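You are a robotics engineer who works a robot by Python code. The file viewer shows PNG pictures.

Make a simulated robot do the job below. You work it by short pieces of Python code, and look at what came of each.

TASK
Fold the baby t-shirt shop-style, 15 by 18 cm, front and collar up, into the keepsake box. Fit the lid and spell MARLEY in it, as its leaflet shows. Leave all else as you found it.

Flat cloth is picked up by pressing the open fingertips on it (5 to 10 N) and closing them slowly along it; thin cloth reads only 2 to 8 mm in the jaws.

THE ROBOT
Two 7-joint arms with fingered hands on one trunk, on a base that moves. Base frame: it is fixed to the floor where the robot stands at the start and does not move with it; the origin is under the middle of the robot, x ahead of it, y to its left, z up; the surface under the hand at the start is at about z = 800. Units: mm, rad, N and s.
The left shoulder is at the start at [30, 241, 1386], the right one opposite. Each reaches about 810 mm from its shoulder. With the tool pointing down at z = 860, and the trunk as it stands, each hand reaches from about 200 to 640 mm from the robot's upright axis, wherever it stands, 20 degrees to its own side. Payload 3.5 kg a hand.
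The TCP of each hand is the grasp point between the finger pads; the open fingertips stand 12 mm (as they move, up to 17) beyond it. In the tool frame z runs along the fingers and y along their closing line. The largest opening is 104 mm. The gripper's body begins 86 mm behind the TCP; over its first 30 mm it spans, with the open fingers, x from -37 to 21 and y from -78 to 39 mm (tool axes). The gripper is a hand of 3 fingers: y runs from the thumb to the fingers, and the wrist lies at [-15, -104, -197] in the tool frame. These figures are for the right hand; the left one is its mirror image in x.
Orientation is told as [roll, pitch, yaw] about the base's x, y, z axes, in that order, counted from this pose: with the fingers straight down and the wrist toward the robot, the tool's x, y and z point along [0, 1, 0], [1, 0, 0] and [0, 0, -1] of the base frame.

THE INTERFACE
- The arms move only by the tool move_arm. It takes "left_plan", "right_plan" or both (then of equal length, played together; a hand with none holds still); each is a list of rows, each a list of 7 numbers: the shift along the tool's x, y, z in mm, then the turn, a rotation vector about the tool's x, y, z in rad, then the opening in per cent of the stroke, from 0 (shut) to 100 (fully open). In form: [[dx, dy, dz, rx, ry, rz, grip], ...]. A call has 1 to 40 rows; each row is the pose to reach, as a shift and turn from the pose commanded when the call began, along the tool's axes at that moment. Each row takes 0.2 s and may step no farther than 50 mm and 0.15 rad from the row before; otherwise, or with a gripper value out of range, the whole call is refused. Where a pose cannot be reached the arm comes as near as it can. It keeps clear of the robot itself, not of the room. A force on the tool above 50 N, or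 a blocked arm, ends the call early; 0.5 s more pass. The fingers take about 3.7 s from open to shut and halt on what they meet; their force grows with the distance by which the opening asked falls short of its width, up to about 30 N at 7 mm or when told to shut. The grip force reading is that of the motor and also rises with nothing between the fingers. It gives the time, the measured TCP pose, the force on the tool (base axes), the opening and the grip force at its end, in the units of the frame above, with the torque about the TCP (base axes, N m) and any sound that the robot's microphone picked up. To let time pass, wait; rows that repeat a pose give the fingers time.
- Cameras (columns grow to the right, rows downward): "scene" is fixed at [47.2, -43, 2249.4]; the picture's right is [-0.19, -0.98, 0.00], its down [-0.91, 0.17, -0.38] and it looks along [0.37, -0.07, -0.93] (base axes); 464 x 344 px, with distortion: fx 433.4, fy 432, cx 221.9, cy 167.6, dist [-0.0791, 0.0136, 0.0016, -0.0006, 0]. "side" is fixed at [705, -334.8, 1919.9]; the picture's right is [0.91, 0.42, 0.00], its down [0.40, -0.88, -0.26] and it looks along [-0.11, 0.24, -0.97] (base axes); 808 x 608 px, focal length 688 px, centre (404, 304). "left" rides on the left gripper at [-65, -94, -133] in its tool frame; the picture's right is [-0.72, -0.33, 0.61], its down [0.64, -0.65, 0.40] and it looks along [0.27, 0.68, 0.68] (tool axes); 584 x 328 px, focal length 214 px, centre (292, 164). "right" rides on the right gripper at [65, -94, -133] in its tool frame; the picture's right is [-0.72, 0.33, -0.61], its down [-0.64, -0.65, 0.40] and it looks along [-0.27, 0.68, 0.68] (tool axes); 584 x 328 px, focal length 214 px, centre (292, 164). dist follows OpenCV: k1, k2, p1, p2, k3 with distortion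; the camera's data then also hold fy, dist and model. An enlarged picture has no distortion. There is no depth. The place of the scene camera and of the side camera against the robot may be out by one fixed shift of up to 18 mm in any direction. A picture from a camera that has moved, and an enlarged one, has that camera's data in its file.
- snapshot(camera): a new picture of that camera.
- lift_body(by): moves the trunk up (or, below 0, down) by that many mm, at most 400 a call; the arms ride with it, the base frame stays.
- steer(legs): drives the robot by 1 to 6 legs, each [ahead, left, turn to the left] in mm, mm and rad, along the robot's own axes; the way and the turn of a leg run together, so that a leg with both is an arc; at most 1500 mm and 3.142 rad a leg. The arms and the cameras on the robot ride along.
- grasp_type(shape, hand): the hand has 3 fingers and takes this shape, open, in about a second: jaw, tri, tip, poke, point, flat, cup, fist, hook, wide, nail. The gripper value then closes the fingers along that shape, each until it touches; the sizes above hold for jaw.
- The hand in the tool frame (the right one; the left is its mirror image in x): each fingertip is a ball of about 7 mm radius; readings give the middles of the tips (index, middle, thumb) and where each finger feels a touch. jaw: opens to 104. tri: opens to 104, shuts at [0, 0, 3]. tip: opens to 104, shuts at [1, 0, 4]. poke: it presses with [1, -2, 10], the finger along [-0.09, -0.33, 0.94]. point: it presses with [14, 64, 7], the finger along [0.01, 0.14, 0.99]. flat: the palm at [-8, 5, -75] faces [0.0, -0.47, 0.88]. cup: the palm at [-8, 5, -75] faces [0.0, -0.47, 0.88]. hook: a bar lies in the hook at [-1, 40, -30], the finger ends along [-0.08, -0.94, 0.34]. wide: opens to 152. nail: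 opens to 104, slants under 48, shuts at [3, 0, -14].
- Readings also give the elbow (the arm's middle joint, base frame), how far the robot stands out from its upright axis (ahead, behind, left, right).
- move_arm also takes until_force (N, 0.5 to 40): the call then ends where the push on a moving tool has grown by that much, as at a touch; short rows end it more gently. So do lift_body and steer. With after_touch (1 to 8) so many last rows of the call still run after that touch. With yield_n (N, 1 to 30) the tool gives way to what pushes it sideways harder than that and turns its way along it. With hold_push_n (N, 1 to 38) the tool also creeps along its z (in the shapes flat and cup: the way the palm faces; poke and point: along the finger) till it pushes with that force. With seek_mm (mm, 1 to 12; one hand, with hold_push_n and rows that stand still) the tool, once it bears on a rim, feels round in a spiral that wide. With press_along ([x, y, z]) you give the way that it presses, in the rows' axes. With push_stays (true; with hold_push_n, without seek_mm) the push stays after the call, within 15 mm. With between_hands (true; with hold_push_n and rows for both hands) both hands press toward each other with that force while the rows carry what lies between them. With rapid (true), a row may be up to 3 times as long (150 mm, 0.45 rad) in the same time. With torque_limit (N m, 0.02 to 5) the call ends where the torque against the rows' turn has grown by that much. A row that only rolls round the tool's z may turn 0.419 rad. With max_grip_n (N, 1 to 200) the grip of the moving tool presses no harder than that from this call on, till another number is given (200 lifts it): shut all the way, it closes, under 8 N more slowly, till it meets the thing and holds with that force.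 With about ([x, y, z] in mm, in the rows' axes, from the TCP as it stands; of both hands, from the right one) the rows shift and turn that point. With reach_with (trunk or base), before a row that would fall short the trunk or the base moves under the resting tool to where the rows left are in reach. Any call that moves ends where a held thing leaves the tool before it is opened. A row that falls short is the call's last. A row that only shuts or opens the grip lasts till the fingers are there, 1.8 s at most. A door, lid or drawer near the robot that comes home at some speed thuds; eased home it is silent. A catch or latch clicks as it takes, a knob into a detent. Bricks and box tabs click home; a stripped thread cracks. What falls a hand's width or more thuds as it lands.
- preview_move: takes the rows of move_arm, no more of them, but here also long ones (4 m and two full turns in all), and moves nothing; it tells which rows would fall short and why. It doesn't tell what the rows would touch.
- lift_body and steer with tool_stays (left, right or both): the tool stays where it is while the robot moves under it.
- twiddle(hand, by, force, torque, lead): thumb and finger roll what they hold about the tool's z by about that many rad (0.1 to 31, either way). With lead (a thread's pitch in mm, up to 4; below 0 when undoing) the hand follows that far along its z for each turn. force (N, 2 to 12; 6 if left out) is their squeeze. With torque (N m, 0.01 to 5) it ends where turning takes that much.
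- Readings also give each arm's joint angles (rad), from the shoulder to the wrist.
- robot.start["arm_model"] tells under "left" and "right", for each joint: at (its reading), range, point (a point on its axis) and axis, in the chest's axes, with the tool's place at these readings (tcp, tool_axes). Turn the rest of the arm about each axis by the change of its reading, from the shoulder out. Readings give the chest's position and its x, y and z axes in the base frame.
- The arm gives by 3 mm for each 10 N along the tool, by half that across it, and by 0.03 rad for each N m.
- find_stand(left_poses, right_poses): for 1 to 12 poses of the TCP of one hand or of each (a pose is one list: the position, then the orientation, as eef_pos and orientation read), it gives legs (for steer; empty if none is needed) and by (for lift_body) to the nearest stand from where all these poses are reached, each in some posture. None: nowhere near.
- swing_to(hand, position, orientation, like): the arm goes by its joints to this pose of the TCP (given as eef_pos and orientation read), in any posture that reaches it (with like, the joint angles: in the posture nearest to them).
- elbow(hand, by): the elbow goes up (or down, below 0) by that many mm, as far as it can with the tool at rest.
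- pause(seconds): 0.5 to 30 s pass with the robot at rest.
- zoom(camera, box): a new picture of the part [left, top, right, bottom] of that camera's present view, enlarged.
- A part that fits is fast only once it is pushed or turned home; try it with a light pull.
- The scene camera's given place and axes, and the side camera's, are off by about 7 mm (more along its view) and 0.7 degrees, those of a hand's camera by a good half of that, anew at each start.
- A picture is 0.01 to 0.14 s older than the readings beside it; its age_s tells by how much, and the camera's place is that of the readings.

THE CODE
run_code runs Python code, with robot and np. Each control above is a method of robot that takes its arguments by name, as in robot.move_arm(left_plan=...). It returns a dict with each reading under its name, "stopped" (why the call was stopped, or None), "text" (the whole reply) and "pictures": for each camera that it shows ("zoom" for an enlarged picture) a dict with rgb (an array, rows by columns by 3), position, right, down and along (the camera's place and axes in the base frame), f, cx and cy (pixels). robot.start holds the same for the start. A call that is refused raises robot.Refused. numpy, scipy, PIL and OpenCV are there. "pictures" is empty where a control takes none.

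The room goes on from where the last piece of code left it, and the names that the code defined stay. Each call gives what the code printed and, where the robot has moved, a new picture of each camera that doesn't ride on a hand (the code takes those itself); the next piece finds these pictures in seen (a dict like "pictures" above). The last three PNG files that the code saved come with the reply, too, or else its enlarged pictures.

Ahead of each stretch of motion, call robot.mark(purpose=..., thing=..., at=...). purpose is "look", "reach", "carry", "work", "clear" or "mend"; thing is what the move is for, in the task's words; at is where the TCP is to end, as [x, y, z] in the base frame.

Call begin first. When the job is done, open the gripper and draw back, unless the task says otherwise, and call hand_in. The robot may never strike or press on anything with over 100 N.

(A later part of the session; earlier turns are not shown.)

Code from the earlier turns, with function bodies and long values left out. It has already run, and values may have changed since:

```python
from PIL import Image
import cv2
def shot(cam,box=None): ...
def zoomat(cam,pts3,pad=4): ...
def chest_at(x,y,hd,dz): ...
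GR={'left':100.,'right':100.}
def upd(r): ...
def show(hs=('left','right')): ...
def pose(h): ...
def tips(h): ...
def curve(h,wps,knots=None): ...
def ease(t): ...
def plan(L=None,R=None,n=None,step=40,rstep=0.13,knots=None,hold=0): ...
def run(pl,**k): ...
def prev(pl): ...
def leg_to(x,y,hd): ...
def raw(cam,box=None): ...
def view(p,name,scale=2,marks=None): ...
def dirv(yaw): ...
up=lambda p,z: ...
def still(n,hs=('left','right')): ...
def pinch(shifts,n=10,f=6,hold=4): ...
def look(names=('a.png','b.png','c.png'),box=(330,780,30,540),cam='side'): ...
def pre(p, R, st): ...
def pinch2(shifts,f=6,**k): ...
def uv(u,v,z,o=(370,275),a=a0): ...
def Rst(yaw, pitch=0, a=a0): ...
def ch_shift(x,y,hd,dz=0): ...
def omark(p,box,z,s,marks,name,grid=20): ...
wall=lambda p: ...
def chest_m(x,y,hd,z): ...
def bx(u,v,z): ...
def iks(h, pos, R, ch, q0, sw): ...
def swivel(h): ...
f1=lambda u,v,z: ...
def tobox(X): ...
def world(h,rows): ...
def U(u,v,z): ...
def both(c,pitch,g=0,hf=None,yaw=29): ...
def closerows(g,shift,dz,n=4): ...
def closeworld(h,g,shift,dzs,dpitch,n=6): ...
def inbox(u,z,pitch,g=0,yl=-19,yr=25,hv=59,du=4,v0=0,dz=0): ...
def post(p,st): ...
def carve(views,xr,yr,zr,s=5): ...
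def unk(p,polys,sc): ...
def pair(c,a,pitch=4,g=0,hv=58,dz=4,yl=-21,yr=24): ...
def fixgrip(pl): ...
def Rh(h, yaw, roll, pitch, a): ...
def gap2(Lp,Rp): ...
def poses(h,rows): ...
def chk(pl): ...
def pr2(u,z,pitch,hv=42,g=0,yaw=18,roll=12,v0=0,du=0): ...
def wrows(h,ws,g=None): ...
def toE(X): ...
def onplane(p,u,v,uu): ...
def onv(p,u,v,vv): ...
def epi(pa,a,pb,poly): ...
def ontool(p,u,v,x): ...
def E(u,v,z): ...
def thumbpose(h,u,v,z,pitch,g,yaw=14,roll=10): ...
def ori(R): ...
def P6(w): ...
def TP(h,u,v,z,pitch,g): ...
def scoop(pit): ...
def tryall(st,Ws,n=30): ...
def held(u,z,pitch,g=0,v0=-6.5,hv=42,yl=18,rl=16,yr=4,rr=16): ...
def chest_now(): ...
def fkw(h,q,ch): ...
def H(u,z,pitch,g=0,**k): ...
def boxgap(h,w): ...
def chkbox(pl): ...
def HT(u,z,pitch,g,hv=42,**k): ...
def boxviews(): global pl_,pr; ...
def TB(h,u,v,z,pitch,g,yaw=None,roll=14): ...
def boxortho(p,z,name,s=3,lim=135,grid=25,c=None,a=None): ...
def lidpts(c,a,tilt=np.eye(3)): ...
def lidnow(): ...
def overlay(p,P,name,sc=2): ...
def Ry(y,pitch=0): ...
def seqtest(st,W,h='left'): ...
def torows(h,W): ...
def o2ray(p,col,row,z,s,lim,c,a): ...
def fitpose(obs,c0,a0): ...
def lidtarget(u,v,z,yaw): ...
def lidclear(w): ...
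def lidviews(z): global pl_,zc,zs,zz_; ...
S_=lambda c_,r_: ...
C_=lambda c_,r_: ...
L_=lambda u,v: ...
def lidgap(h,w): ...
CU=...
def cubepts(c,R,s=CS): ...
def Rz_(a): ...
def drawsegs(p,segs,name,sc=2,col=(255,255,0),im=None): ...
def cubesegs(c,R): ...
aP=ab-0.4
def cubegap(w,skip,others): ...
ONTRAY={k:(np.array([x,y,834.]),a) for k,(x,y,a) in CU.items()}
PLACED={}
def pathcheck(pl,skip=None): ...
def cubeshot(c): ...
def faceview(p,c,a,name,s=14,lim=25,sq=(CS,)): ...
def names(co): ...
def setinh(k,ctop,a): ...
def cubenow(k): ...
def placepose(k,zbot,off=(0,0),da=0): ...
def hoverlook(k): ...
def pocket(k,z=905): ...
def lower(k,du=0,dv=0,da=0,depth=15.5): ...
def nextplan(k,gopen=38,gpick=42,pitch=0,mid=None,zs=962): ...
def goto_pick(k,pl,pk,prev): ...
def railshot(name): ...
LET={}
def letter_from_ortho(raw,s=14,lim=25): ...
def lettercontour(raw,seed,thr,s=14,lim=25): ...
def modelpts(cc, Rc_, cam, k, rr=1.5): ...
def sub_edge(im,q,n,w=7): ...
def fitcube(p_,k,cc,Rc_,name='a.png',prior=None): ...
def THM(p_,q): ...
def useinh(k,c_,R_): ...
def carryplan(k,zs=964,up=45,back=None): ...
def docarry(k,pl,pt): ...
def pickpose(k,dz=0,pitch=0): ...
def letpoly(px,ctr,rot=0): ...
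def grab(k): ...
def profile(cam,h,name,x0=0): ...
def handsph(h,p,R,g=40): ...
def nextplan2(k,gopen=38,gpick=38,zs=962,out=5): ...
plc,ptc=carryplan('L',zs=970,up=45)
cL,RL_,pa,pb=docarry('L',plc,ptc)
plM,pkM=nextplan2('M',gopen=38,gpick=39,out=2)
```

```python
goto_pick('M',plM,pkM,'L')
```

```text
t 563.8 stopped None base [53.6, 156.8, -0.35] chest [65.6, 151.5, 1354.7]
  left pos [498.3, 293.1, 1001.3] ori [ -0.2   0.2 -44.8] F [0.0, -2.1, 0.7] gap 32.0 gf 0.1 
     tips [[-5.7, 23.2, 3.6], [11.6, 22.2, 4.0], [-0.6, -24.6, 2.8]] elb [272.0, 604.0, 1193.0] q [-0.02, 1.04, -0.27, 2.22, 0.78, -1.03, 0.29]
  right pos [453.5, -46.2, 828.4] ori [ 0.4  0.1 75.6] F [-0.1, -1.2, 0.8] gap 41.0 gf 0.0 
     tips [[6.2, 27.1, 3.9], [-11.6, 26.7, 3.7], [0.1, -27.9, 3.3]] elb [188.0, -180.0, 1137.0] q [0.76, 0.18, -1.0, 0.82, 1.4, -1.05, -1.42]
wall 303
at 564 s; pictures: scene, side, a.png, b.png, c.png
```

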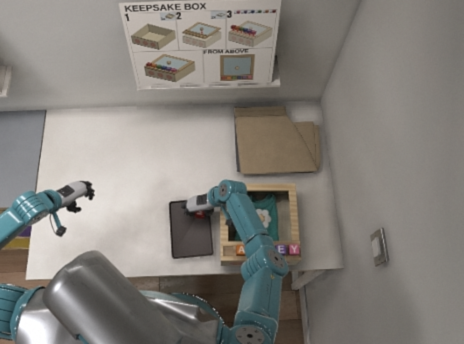

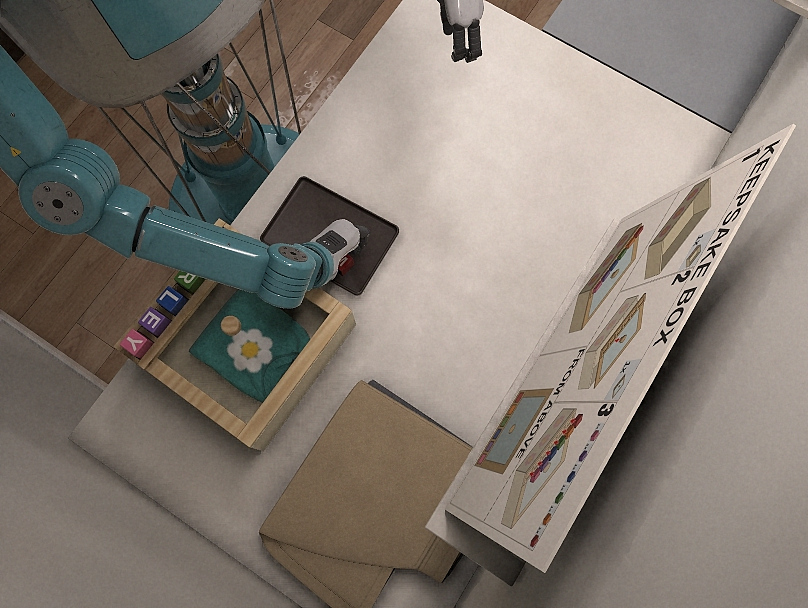

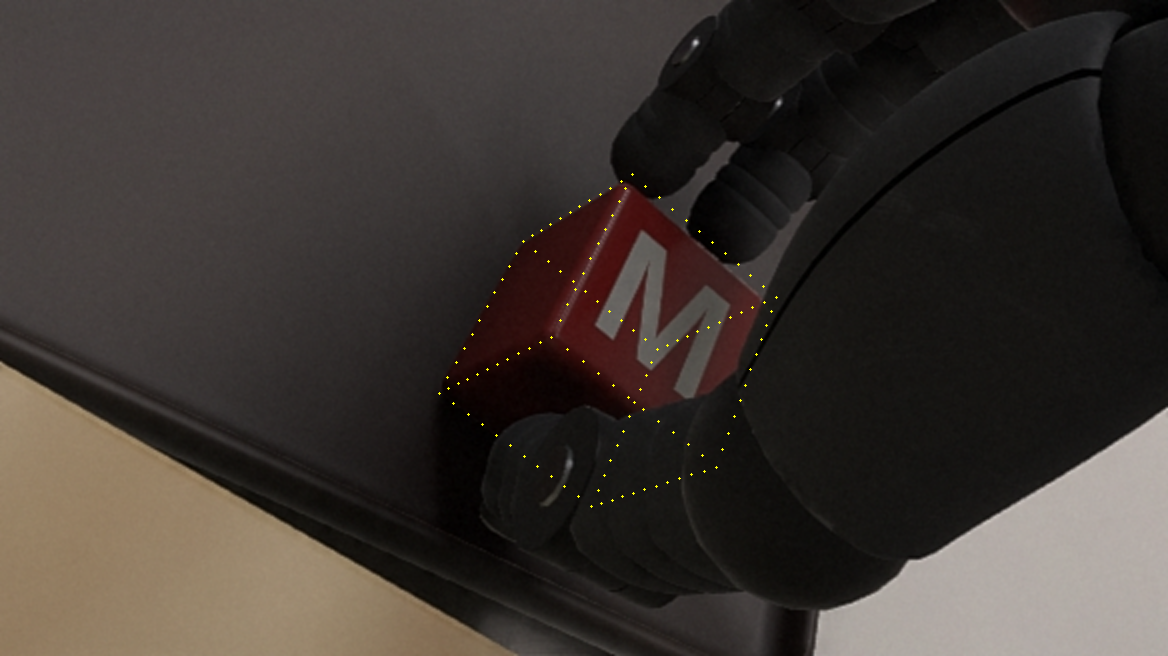

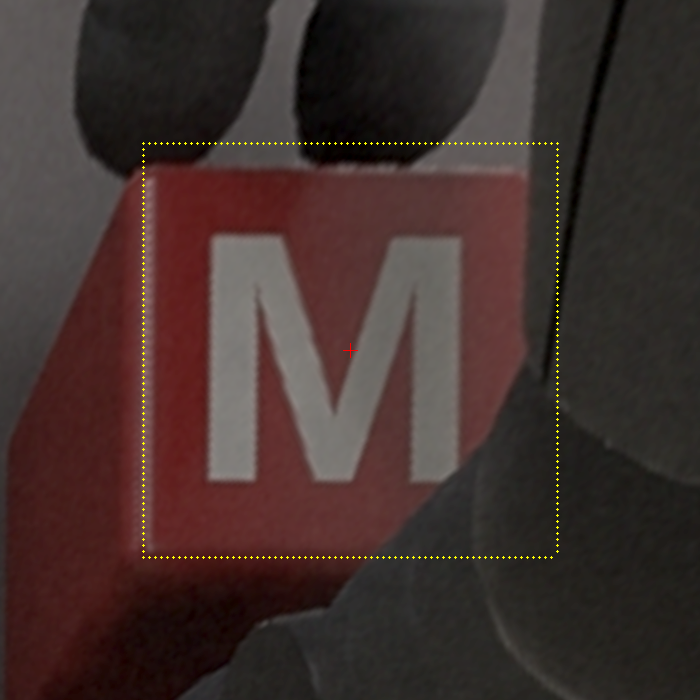

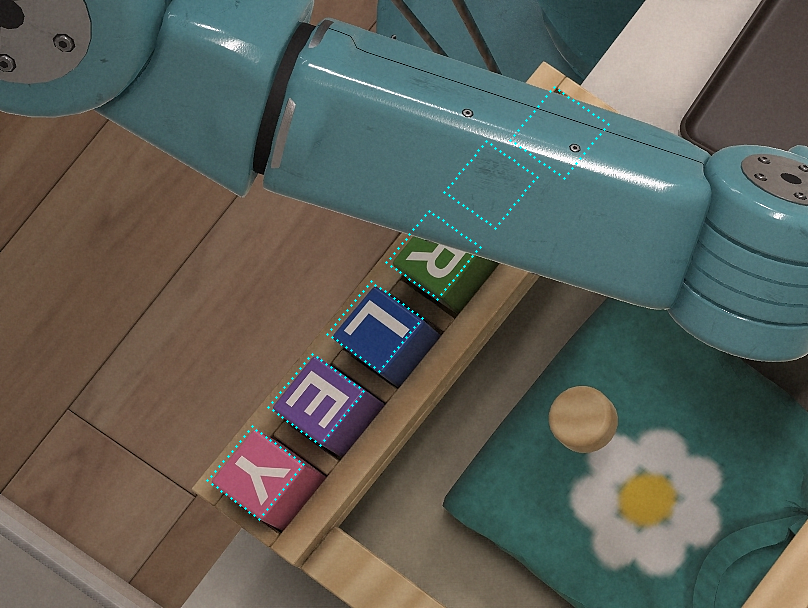

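```python
LET['M']=[letpoly([(210,234),(284,235),(335,416),(389,236),(462,237),(459,483),(411,483),(415,287),(355,482),(314,482),(258,285),(256,481),(207,481)],(334.5,359),-0.6)]
cM,RM_=grab('M')
pp=cubeshot(cM); faceview(pp,np.array([*CU['M'][:2],834.]),75.3,'b.png')
plc,ptc=carryplan('M',zs=962,up=80)
for w_ in poses('right',plc['right_plan']): print(w_[0].round(0),np.degrees(ori(w_[1])).round(0),round(w_[2]),lidgap('right',w_))
```

```text
t 565.4 stopped None base [53.6, 156.8, -0.35] chest [65.6, 151.4, 1354.7]
  left pos [498.3, 293.0, 1001.3] ori [ -0.2   0.2 -44.8] F [0.1, -2.0, 0.9] gap 32.0 gf 0.0 
     tips [[-5.7, 23.2, 3.6], [11.6, 22.2, 4.0], [-0.6, -24.6, 2.8]] elb [272.0, 604.0, 1193.0] q [-0.02, 1.04, -0.27, 2.22, 0.78, -1.03, 0.29]
  right pos [453.5, -46.6, 828.6] ori [ 0.4  0.1 75.6] F [0.1, -1.0, 0.9] gap 26.0 gf 12.4 
     tips [[6.6, 19.7, 3.2], [-10.8, 19.5, 4.7], [0.0, -19.8, 3.4]] elb [188.0, -181.0, 1137.0] q [0.76, 0.18, -1.0, 0.82, 1.4, -1.05, -1.42]
[[5.7, 15.8, 3.9], [-11.4, 14.8, 4.0], [0.1, -15.0, 3.4]]
cube top [457.  -46.1 834.4] yaw,pitch,roll [74.6  1.4 -0.5] n 81 med res 0.17
in hand [-3.4  0.7 -5.9] rel 1.0
n 20 cubes {'E': np.float64(132.9), 'Y': np.float64(172.9), 'A': np.float64(12.4), 'R': np.float64(52.2), 'L': np.float64(92.5)} box 18
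every row is in reach
carried gaps (box,cubes) [(49, 163), (49, 163), (49, 163), (49, 163), (49, 163), (46, 159), (43, 151), (40, 142), (38, 129), (36, 114), (35, 98), (35, 83), (35, 67), (34, 50), (33, 36), (32, 24), (30, 16), (29, 11), (18, 5), (6, 4)]
place sw 15 [ -82. -135. 1068.] wall 307 373 0.0 [-0.3  0.3 -0.3  2.3  0.  -1.3  0.3]
place sw 30 [ -72. -198. 1084.] wall 246 373 0.0 [-0.2  0.5 -0.5  2.3  0.  -1.3  0.5]
place sw 45 [ -49. -253. 1110.] wall 194 373 0.0 [-0.   0.7 -0.7  2.3  0.  -1.3  0.8]
place sw 60 [ -16. -299. 1144.] wall 154 373 0.0 [ 0.2  0.8 -1.   2.3  0.1 -1.2  1.1]
place sw 75 [  26. -330. 1183.] wall 129 373 0.0 [ 0.6  0.9 -1.4  2.3  0.1 -1.2  1.3]
[454. -47. 842.] [ 0.  0. 76.] 0 20
[454. -47. 858.] [ 0.  0. 76.] 0 21
[454. -47. 877.] [ 0.  0. 76.] 0 25
[454. -47. 897.] [ 0.  0. 76.] 0 30
[453. -47. 913.] [ 0.  0. 74.] 0 36
[450. -48. 926.] [ 0.  0. 68.] 0 42
[443. -51. 937.] [ 0.  0. 61.] 0 46
[434. -54. 944.] [ 0.  0. 54.] 0 48
[423. -59. 952.] [ 0.  0. 47.] 0 49
[409. -64. 958.] [ 0.  0. 40.] 0 51
[393. -71. 962.] [ 0.  0. 32.] 0 52
[378. -77. 964.] [ 0.  0. 25.] 0 51
[363. -83. 964.] [ 0.  0. 18.] 0 50
[346. -89. 963.] [ 0.  0. 11.] 0 47
[331. -95. 963.] [0. 0. 5.] 0 46
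[ 318. -101.  961.] [ 0.  0. -0.] 0 45
[ 308. -104.  960.] [ 0.  0. -5.] 0 43
[ 301. -107.  958.] [ 0.  0. -9.] 0 41
[ 297. -109.  947.] [ 0.  0. -9.] 0 31
[ 295. -110.  935.] [ 0.  0. -9.] 0 18
at 565 s; pictures: scene, side, a.png, b.png
```

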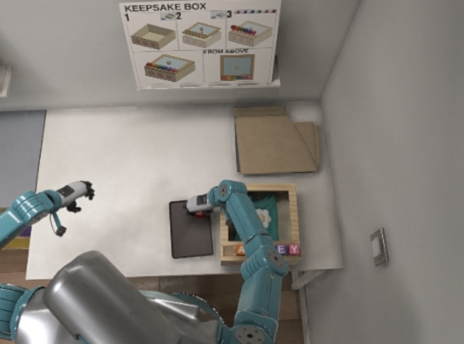

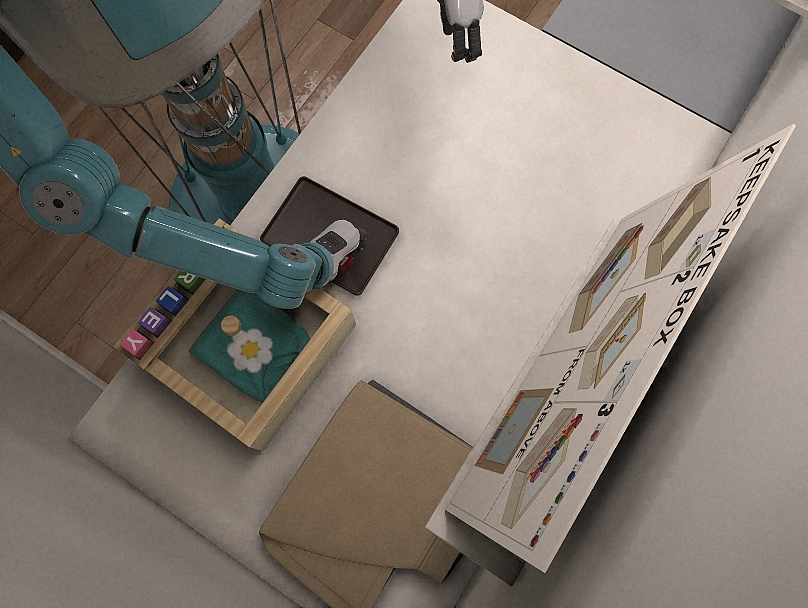

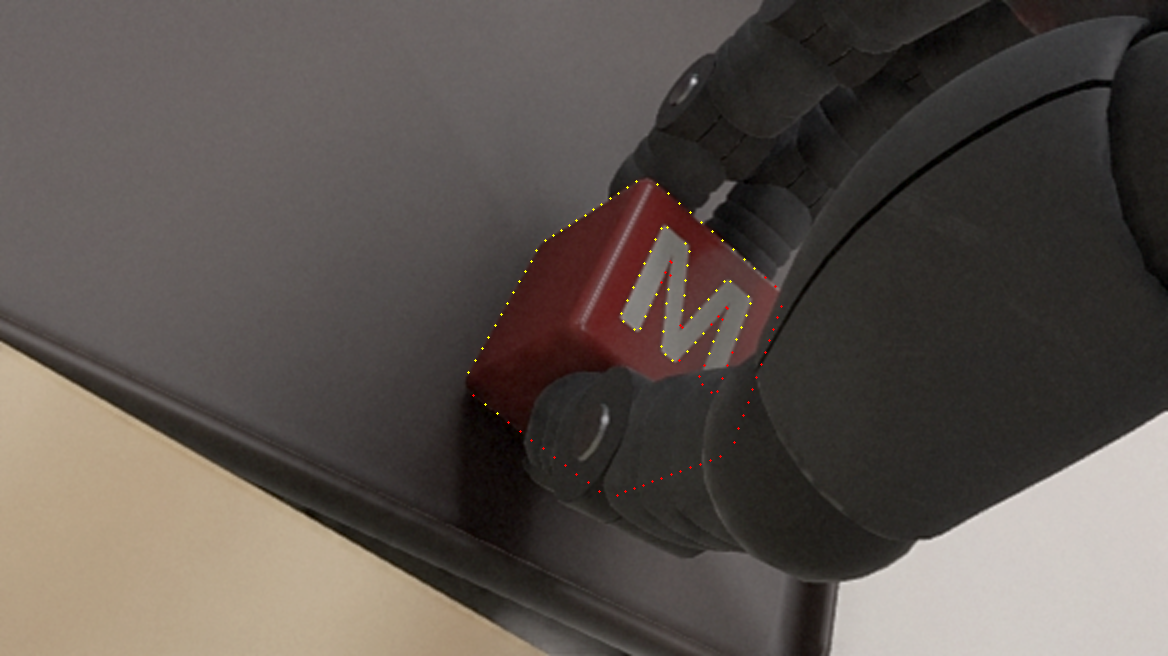

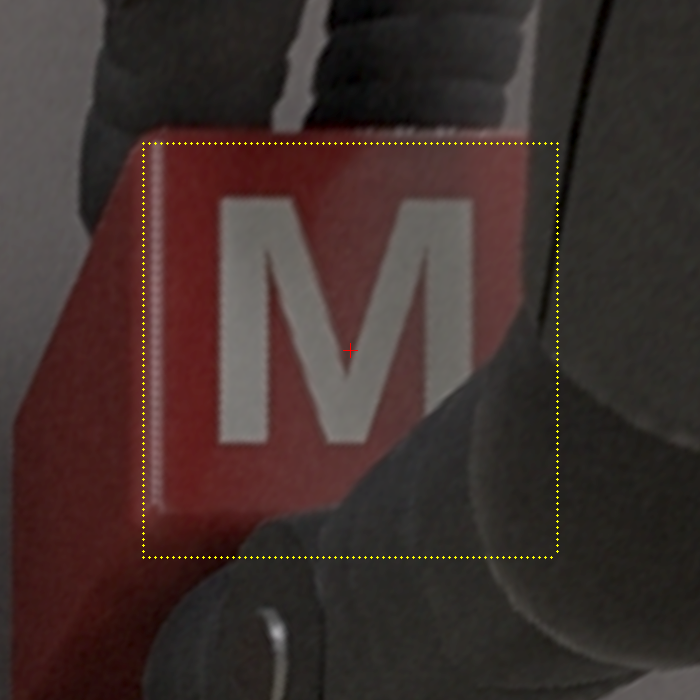

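```python
cM,RM_,pa,pb=docarry('M',plc,ptc); print(pocket('M',940))
```

```text
t 569.8 stopped None base [53.6, 156.8, -0.35] chest [65.5, 151.5, 1354.7]
  left pos [498.2, 293.0, 1001.3] ori [ -0.2   0.2 -44.8] F [-0.1, -1.9, 0.6] gap 32.0 gf 0.1 
     tips [[-5.7, 23.2, 3.6], [11.6, 22.2, 4.0], [-0.6, -24.6, 2.8]] elb [272.0, 604.0, 1193.0] q [-0.02, 1.04, -0.27, 2.22, 0.78, -1.03, 0.29]
  right pos [293.9, -109.5, 933.4] ori [ 0.6  0.  -9.1] F [-0.3, -0.6, 0.6] gap 26.0 gf 11.9 
     tips [[6.6, 19.7, 3.2], [-10.8, 19.5, 4.7], [0.0, -19.8, 3.4]] elb [-47.0, -262.0, 1115.0] q [0.02, 0.73, -0.74, 2.29, 0.04, -1.25, 0.83]
wall 186
cube top [ 294.6 -112.   939. ] yaw,pitch,roll [-10.4   1.   -0.4] n 82 med res 0.14
model [ 294.1 -113.   939.2]
[ 294.9 -113.2  940. ]
at 570 s; pictures: scene, side, a.png, c.png, b.png
```

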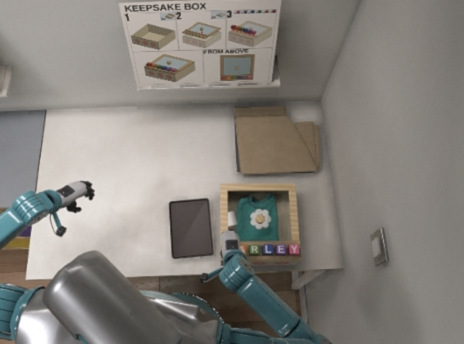

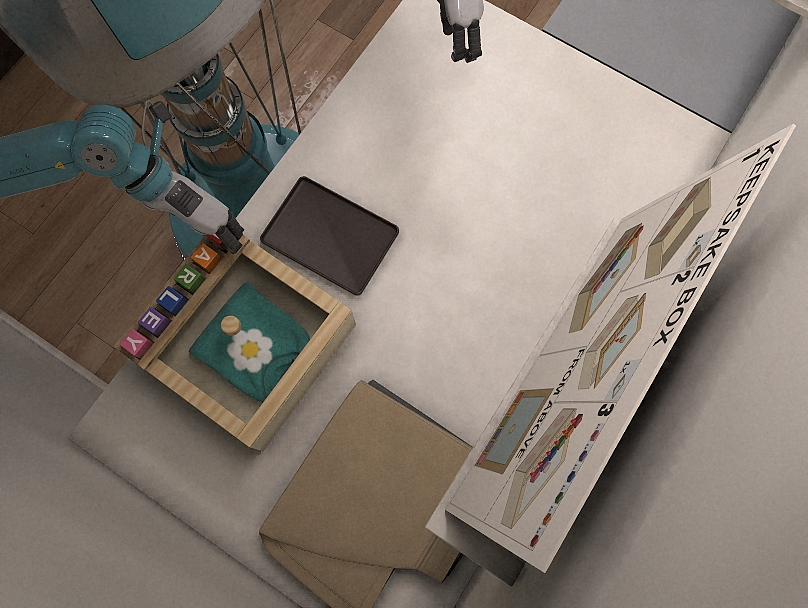

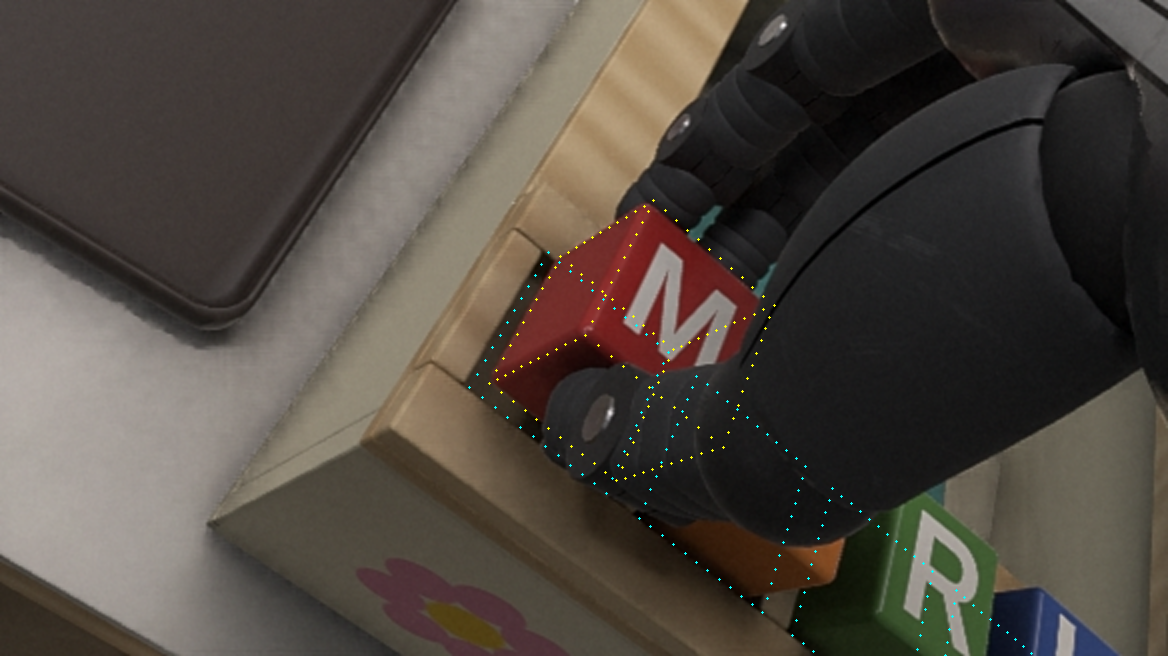

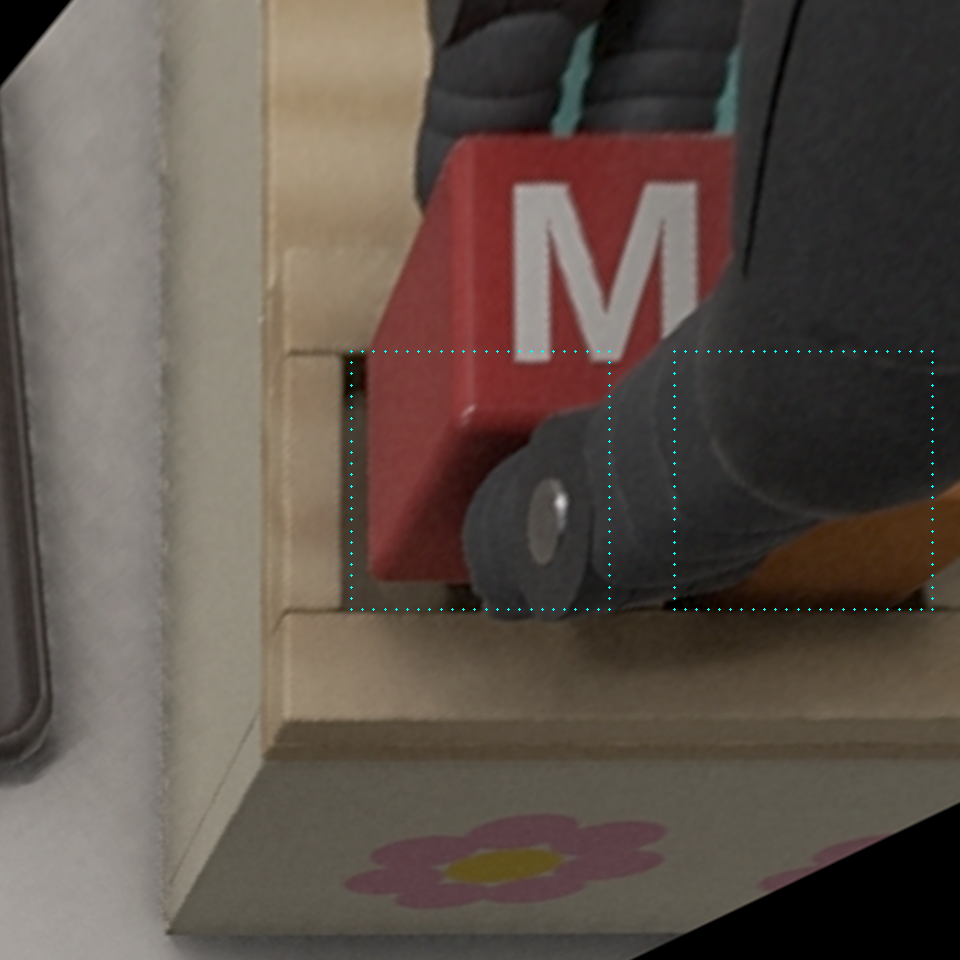

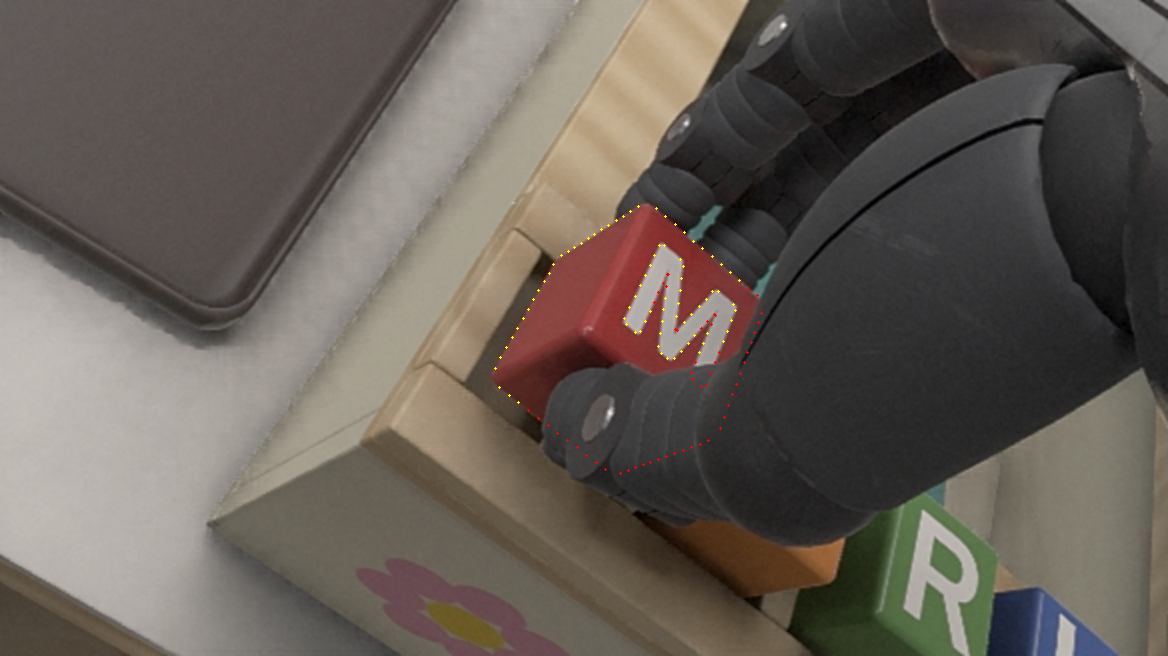

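```python
useinh('M',cM,RM_)
r=lower('M',du=-0.6,dv=1.4,depth=15)
pa,pb=hoverlook('M')
```

```text
in hand [-2.5  0.7 -5.6] rel 1.3
corr [0.4 0.4 1.6]
t 572.0 stopped None base [53.6, 156.8, -0.35] chest [65.5, 151.5, 1354.5]
  left pos [498.2, 293.0, 1001.4] ori [ -0.2   0.2 -44.8] F [0.0, -1.9, 0.5] gap 32.0 gf 0.0 
     tips [[-5.7, 23.2, 3.6], [11.6, 22.2, 4.0], [-0.6, -24.6, 2.8]] elb [272.0, 604.0, 1193.0] q [-0.02, 1.04, -0.27, 2.22, 0.78, -1.03, 0.29]
  right pos [294.8, -108.7, 920.3] ori [ 0.6 -0.1 -9.1] F [-1.1, -0.4, 1.9] gap 26.0 gf 12.1 
     tips [[6.6, 19.7, 3.2], [-10.8, 19.5, 4.7], [-1.0, -20.3, 3.0]] elb [-48.0, -258.0, 1113.0] q [0.01, 0.72, -0.75, 2.25, 0.02, -1.21, 0.83]
[]
cube bottom z 896.3
at 572 s; pictures: scene, side, a.png, b.png, c.png
```

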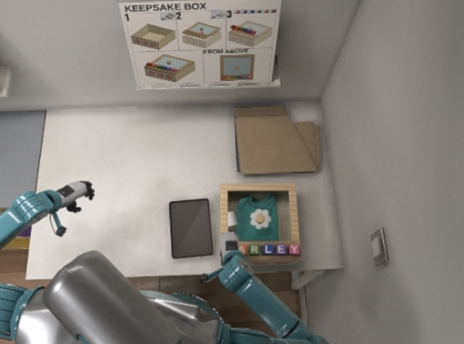

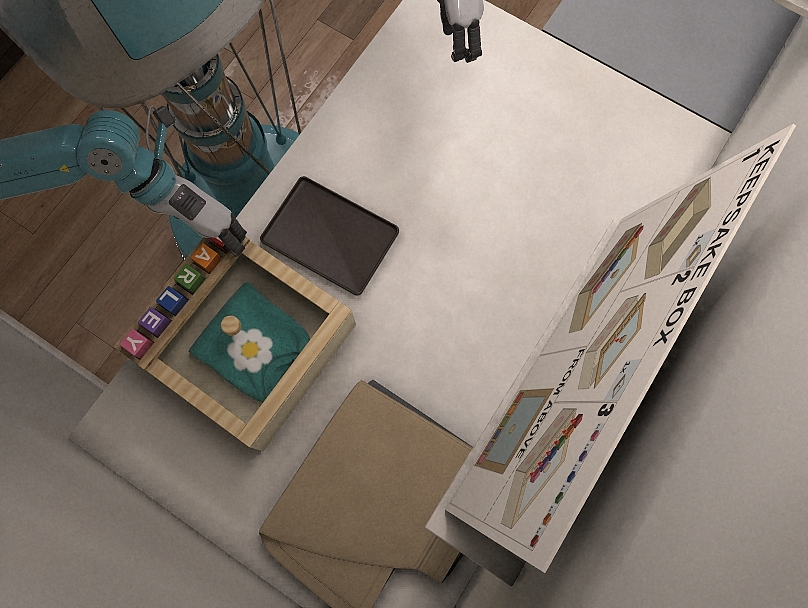

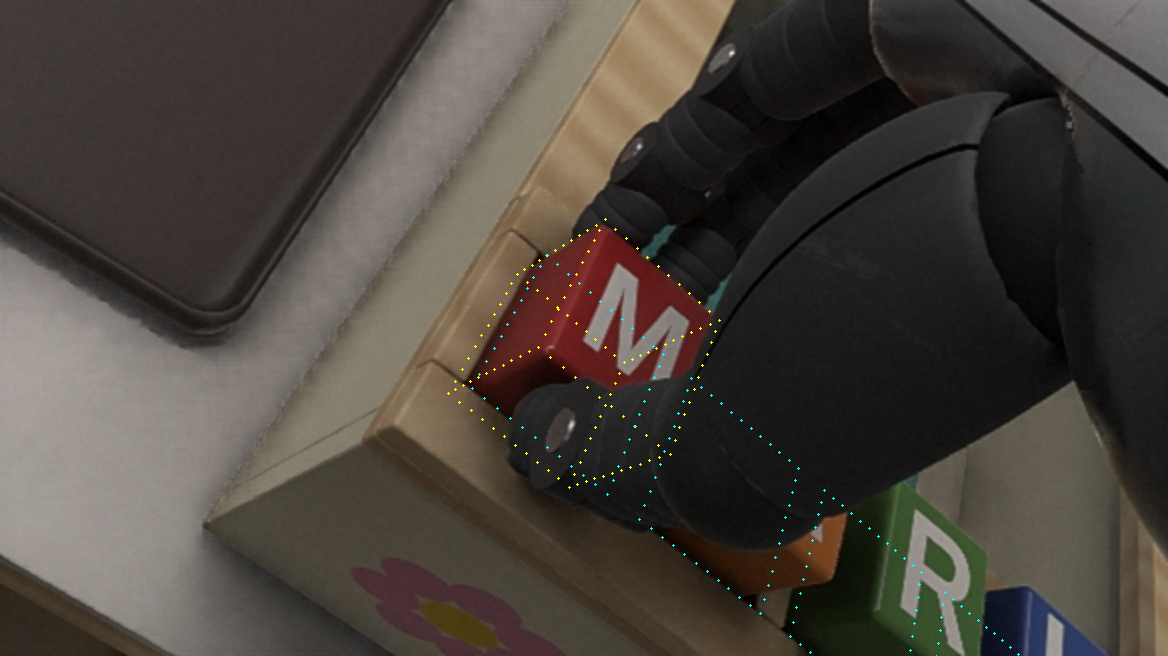

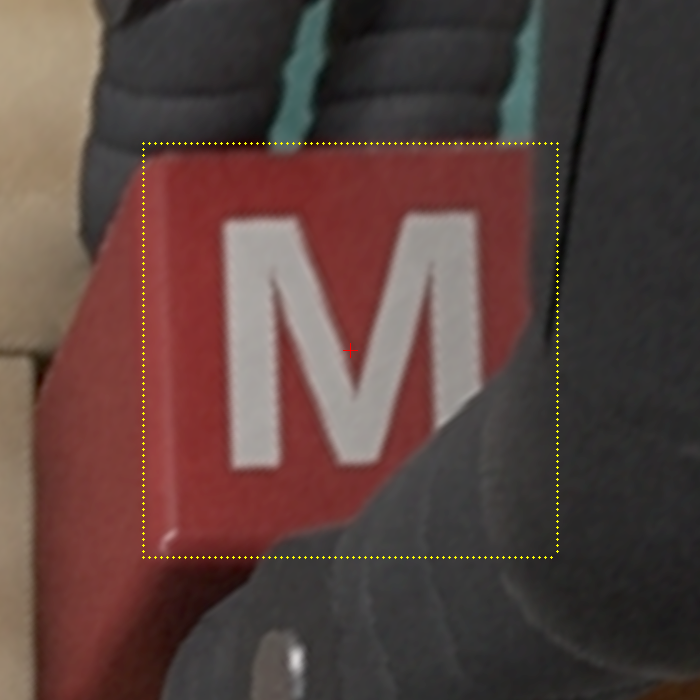

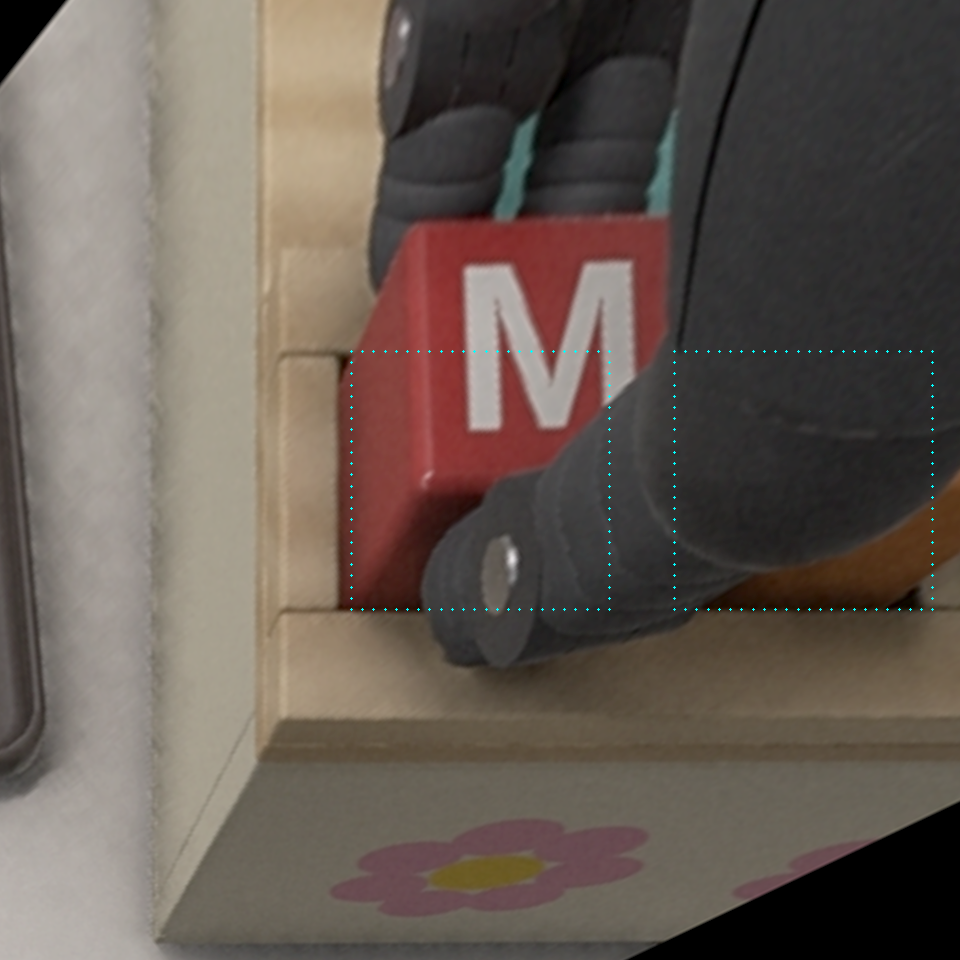

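```python
PLACED['M']=(pocket('M',926.5),aP)
p_,R_=pose('right'); GR['right']=38
endp=np.array([375,40,1010.])
plx=plan(R=[(p_+[0,0,26],R_,38),(p_+[8,18,58],R_,48),(endp,Ry(-9),80)],step=38); GR['right']=0
plx['right_plan']=[[0,0,0,0,0,0,38]]+plx['right_plan']
if pathcheck(plx,None):
    robot.mark(purpose='clear',thing='letter cube M',at=[float(x) for x in endp])
    run(plx); show()
    pS=zoomat('side',[bx(u_,v_,z_) for u_ in(-150,140) for v_ in(-140,140) for z_ in(800,930)]); view(pS,'a.png',1.3)
    pC=zoomat('scene',[bx(u_,v_,z_) for u_ in(-150,140) for v_ in(-140,140) for z_ in(800,930)]); view(pC,'b.png',2)
    pLf=shot('scene',[115,0,290,95]); view(pLf,'c.png',2.5)
```

```text
n 9 cubes {'E': np.float64(134.5), 'Y': np.float64(174.2), 'A': np.float64(15.9), 'R': np.float64(54.2), 'L': np.float64(94.2), 'M': np.float64(4.4)} box 4
every row is in reach
t 575.1 stopped None base [53.6, 156.8, -0.35] chest [65.6, 151.6, 1354.8]
  left pos [498.4, 293.1, 1001.3] ori [ -0.2   0.2 -44.8] F [0.0, -1.9, 0.5] gap 32.0 gf 0.0 
     tips [[-5.7, 23.2, 3.6], [11.6, 22.2, 4.0], [-0.6, -24.6, 2.8]] elb [272.0, 604.0, 1193.0] q [-0.02, 1.04, -0.27, 2.22, 0.78, -1.03, 0.29]
  right pos [374.9, 40.3, 1009.4] ori [-0.2  0.  -9.1] F [-0.4, -0.7, -0.2] gap 83.2 gf 0.1 
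     tips [[6.5, 47.6, 3.6], [-11.5, 48.2, 3.9], [0.1, -50.0, 3.2]] elb [99.0, -134.0, 1072.0] q [0.36, 0.13, -0.99, 2.14, -0.13, -1.76, 0.79]
at 575 s; pictures: scene, side, a.png, b.png, c.png
```

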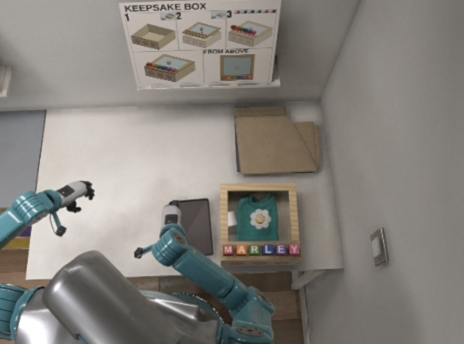

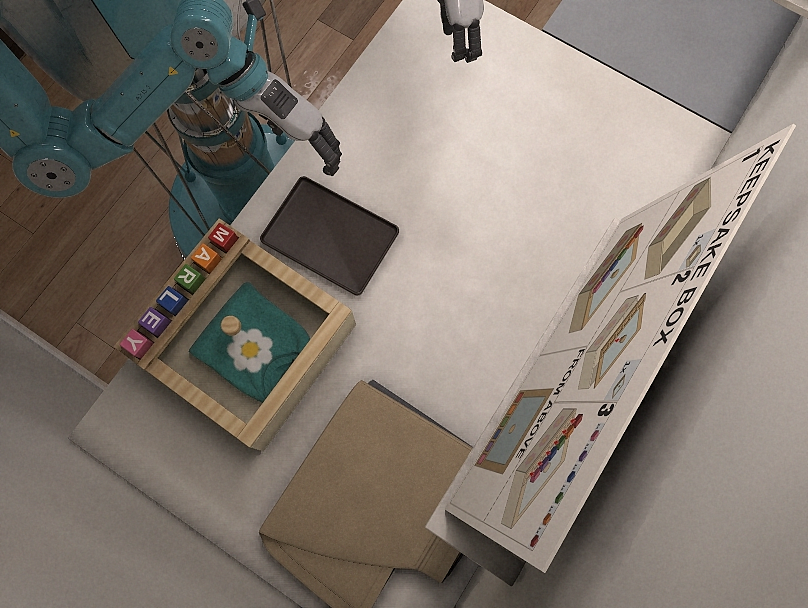

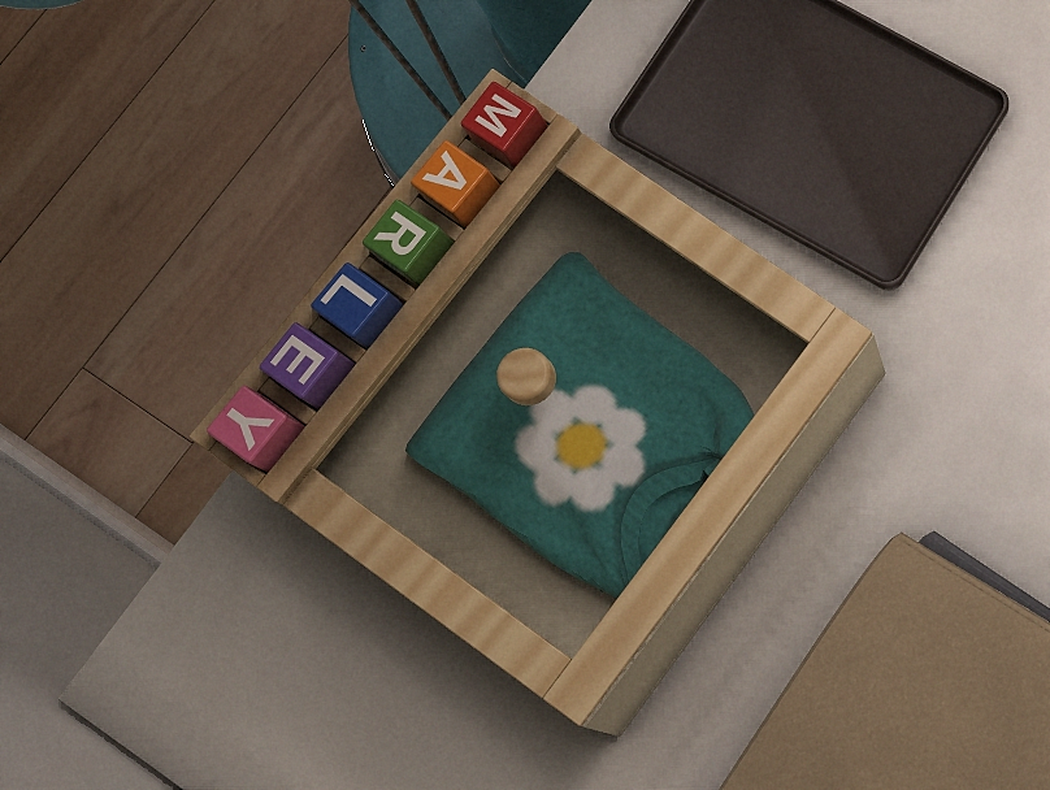

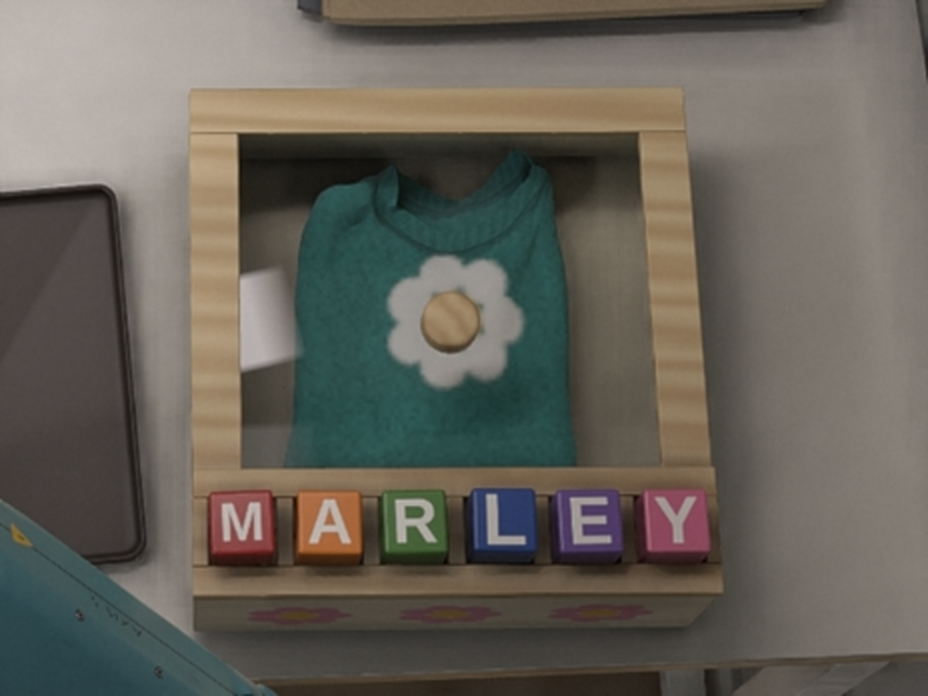

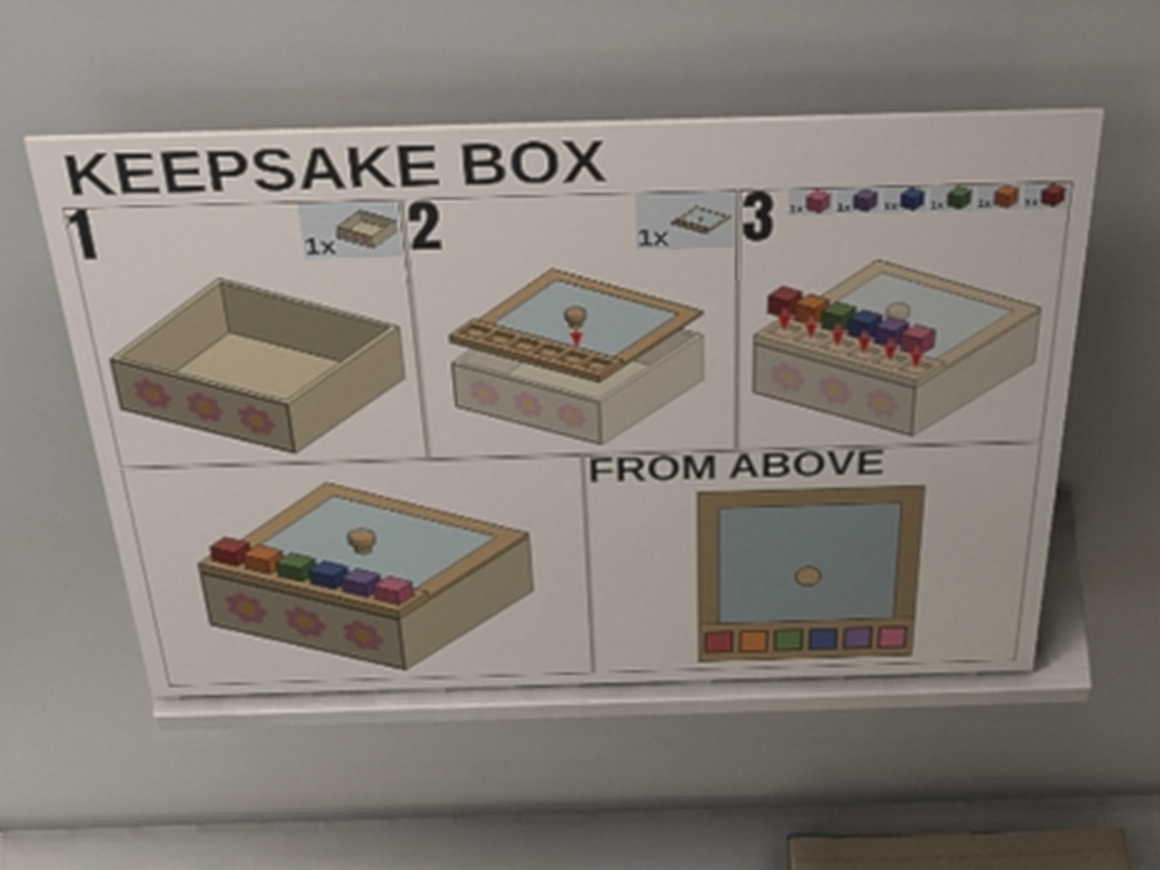

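```python
s0=robot.start['pictures']; n1=robot.snapshot(camera='side')['pictures']['side']['rgb']; n2=robot.snapshot(camera='scene')['pictures']['scene']['rgb']
Image.fromarray(np.hstack([s0['side']['rgb'],n1]).astype(np.uint8)).save('a.png')
Image.fromarray(cv2.resize(np.hstack([s0['scene']['rgb'],n2]).astype(np.uint8),None,fx=1.7,fy=1.7,interpolation=cv2.INTER_CUBIC)).save('b.png')
pts_=[pocket(kk,z_)+u_*dirv(aP)+v_*dirv(aP+90) for kk in 'MY' for z_ in(895,930) for u_ in(-35,35) for v_ in(-35,35)]
ims=[]
for cam in('side','scene'):
    pq=zoomat(cam,pts_); raw=boxortho(pq,926.5,None,s=4,lim=135,grid=0,c=(pocket('M')+pocket('Y'))/2,a=aP)
    ims.append(np.clip((raw[380:700]/255.)**.75*255,0,255).astype(np.uint8))
Image.fromarray(np.vstack(ims)).save('c.png')
```

```text
at 575 s; pictures: a.png, b.png, c.png
```

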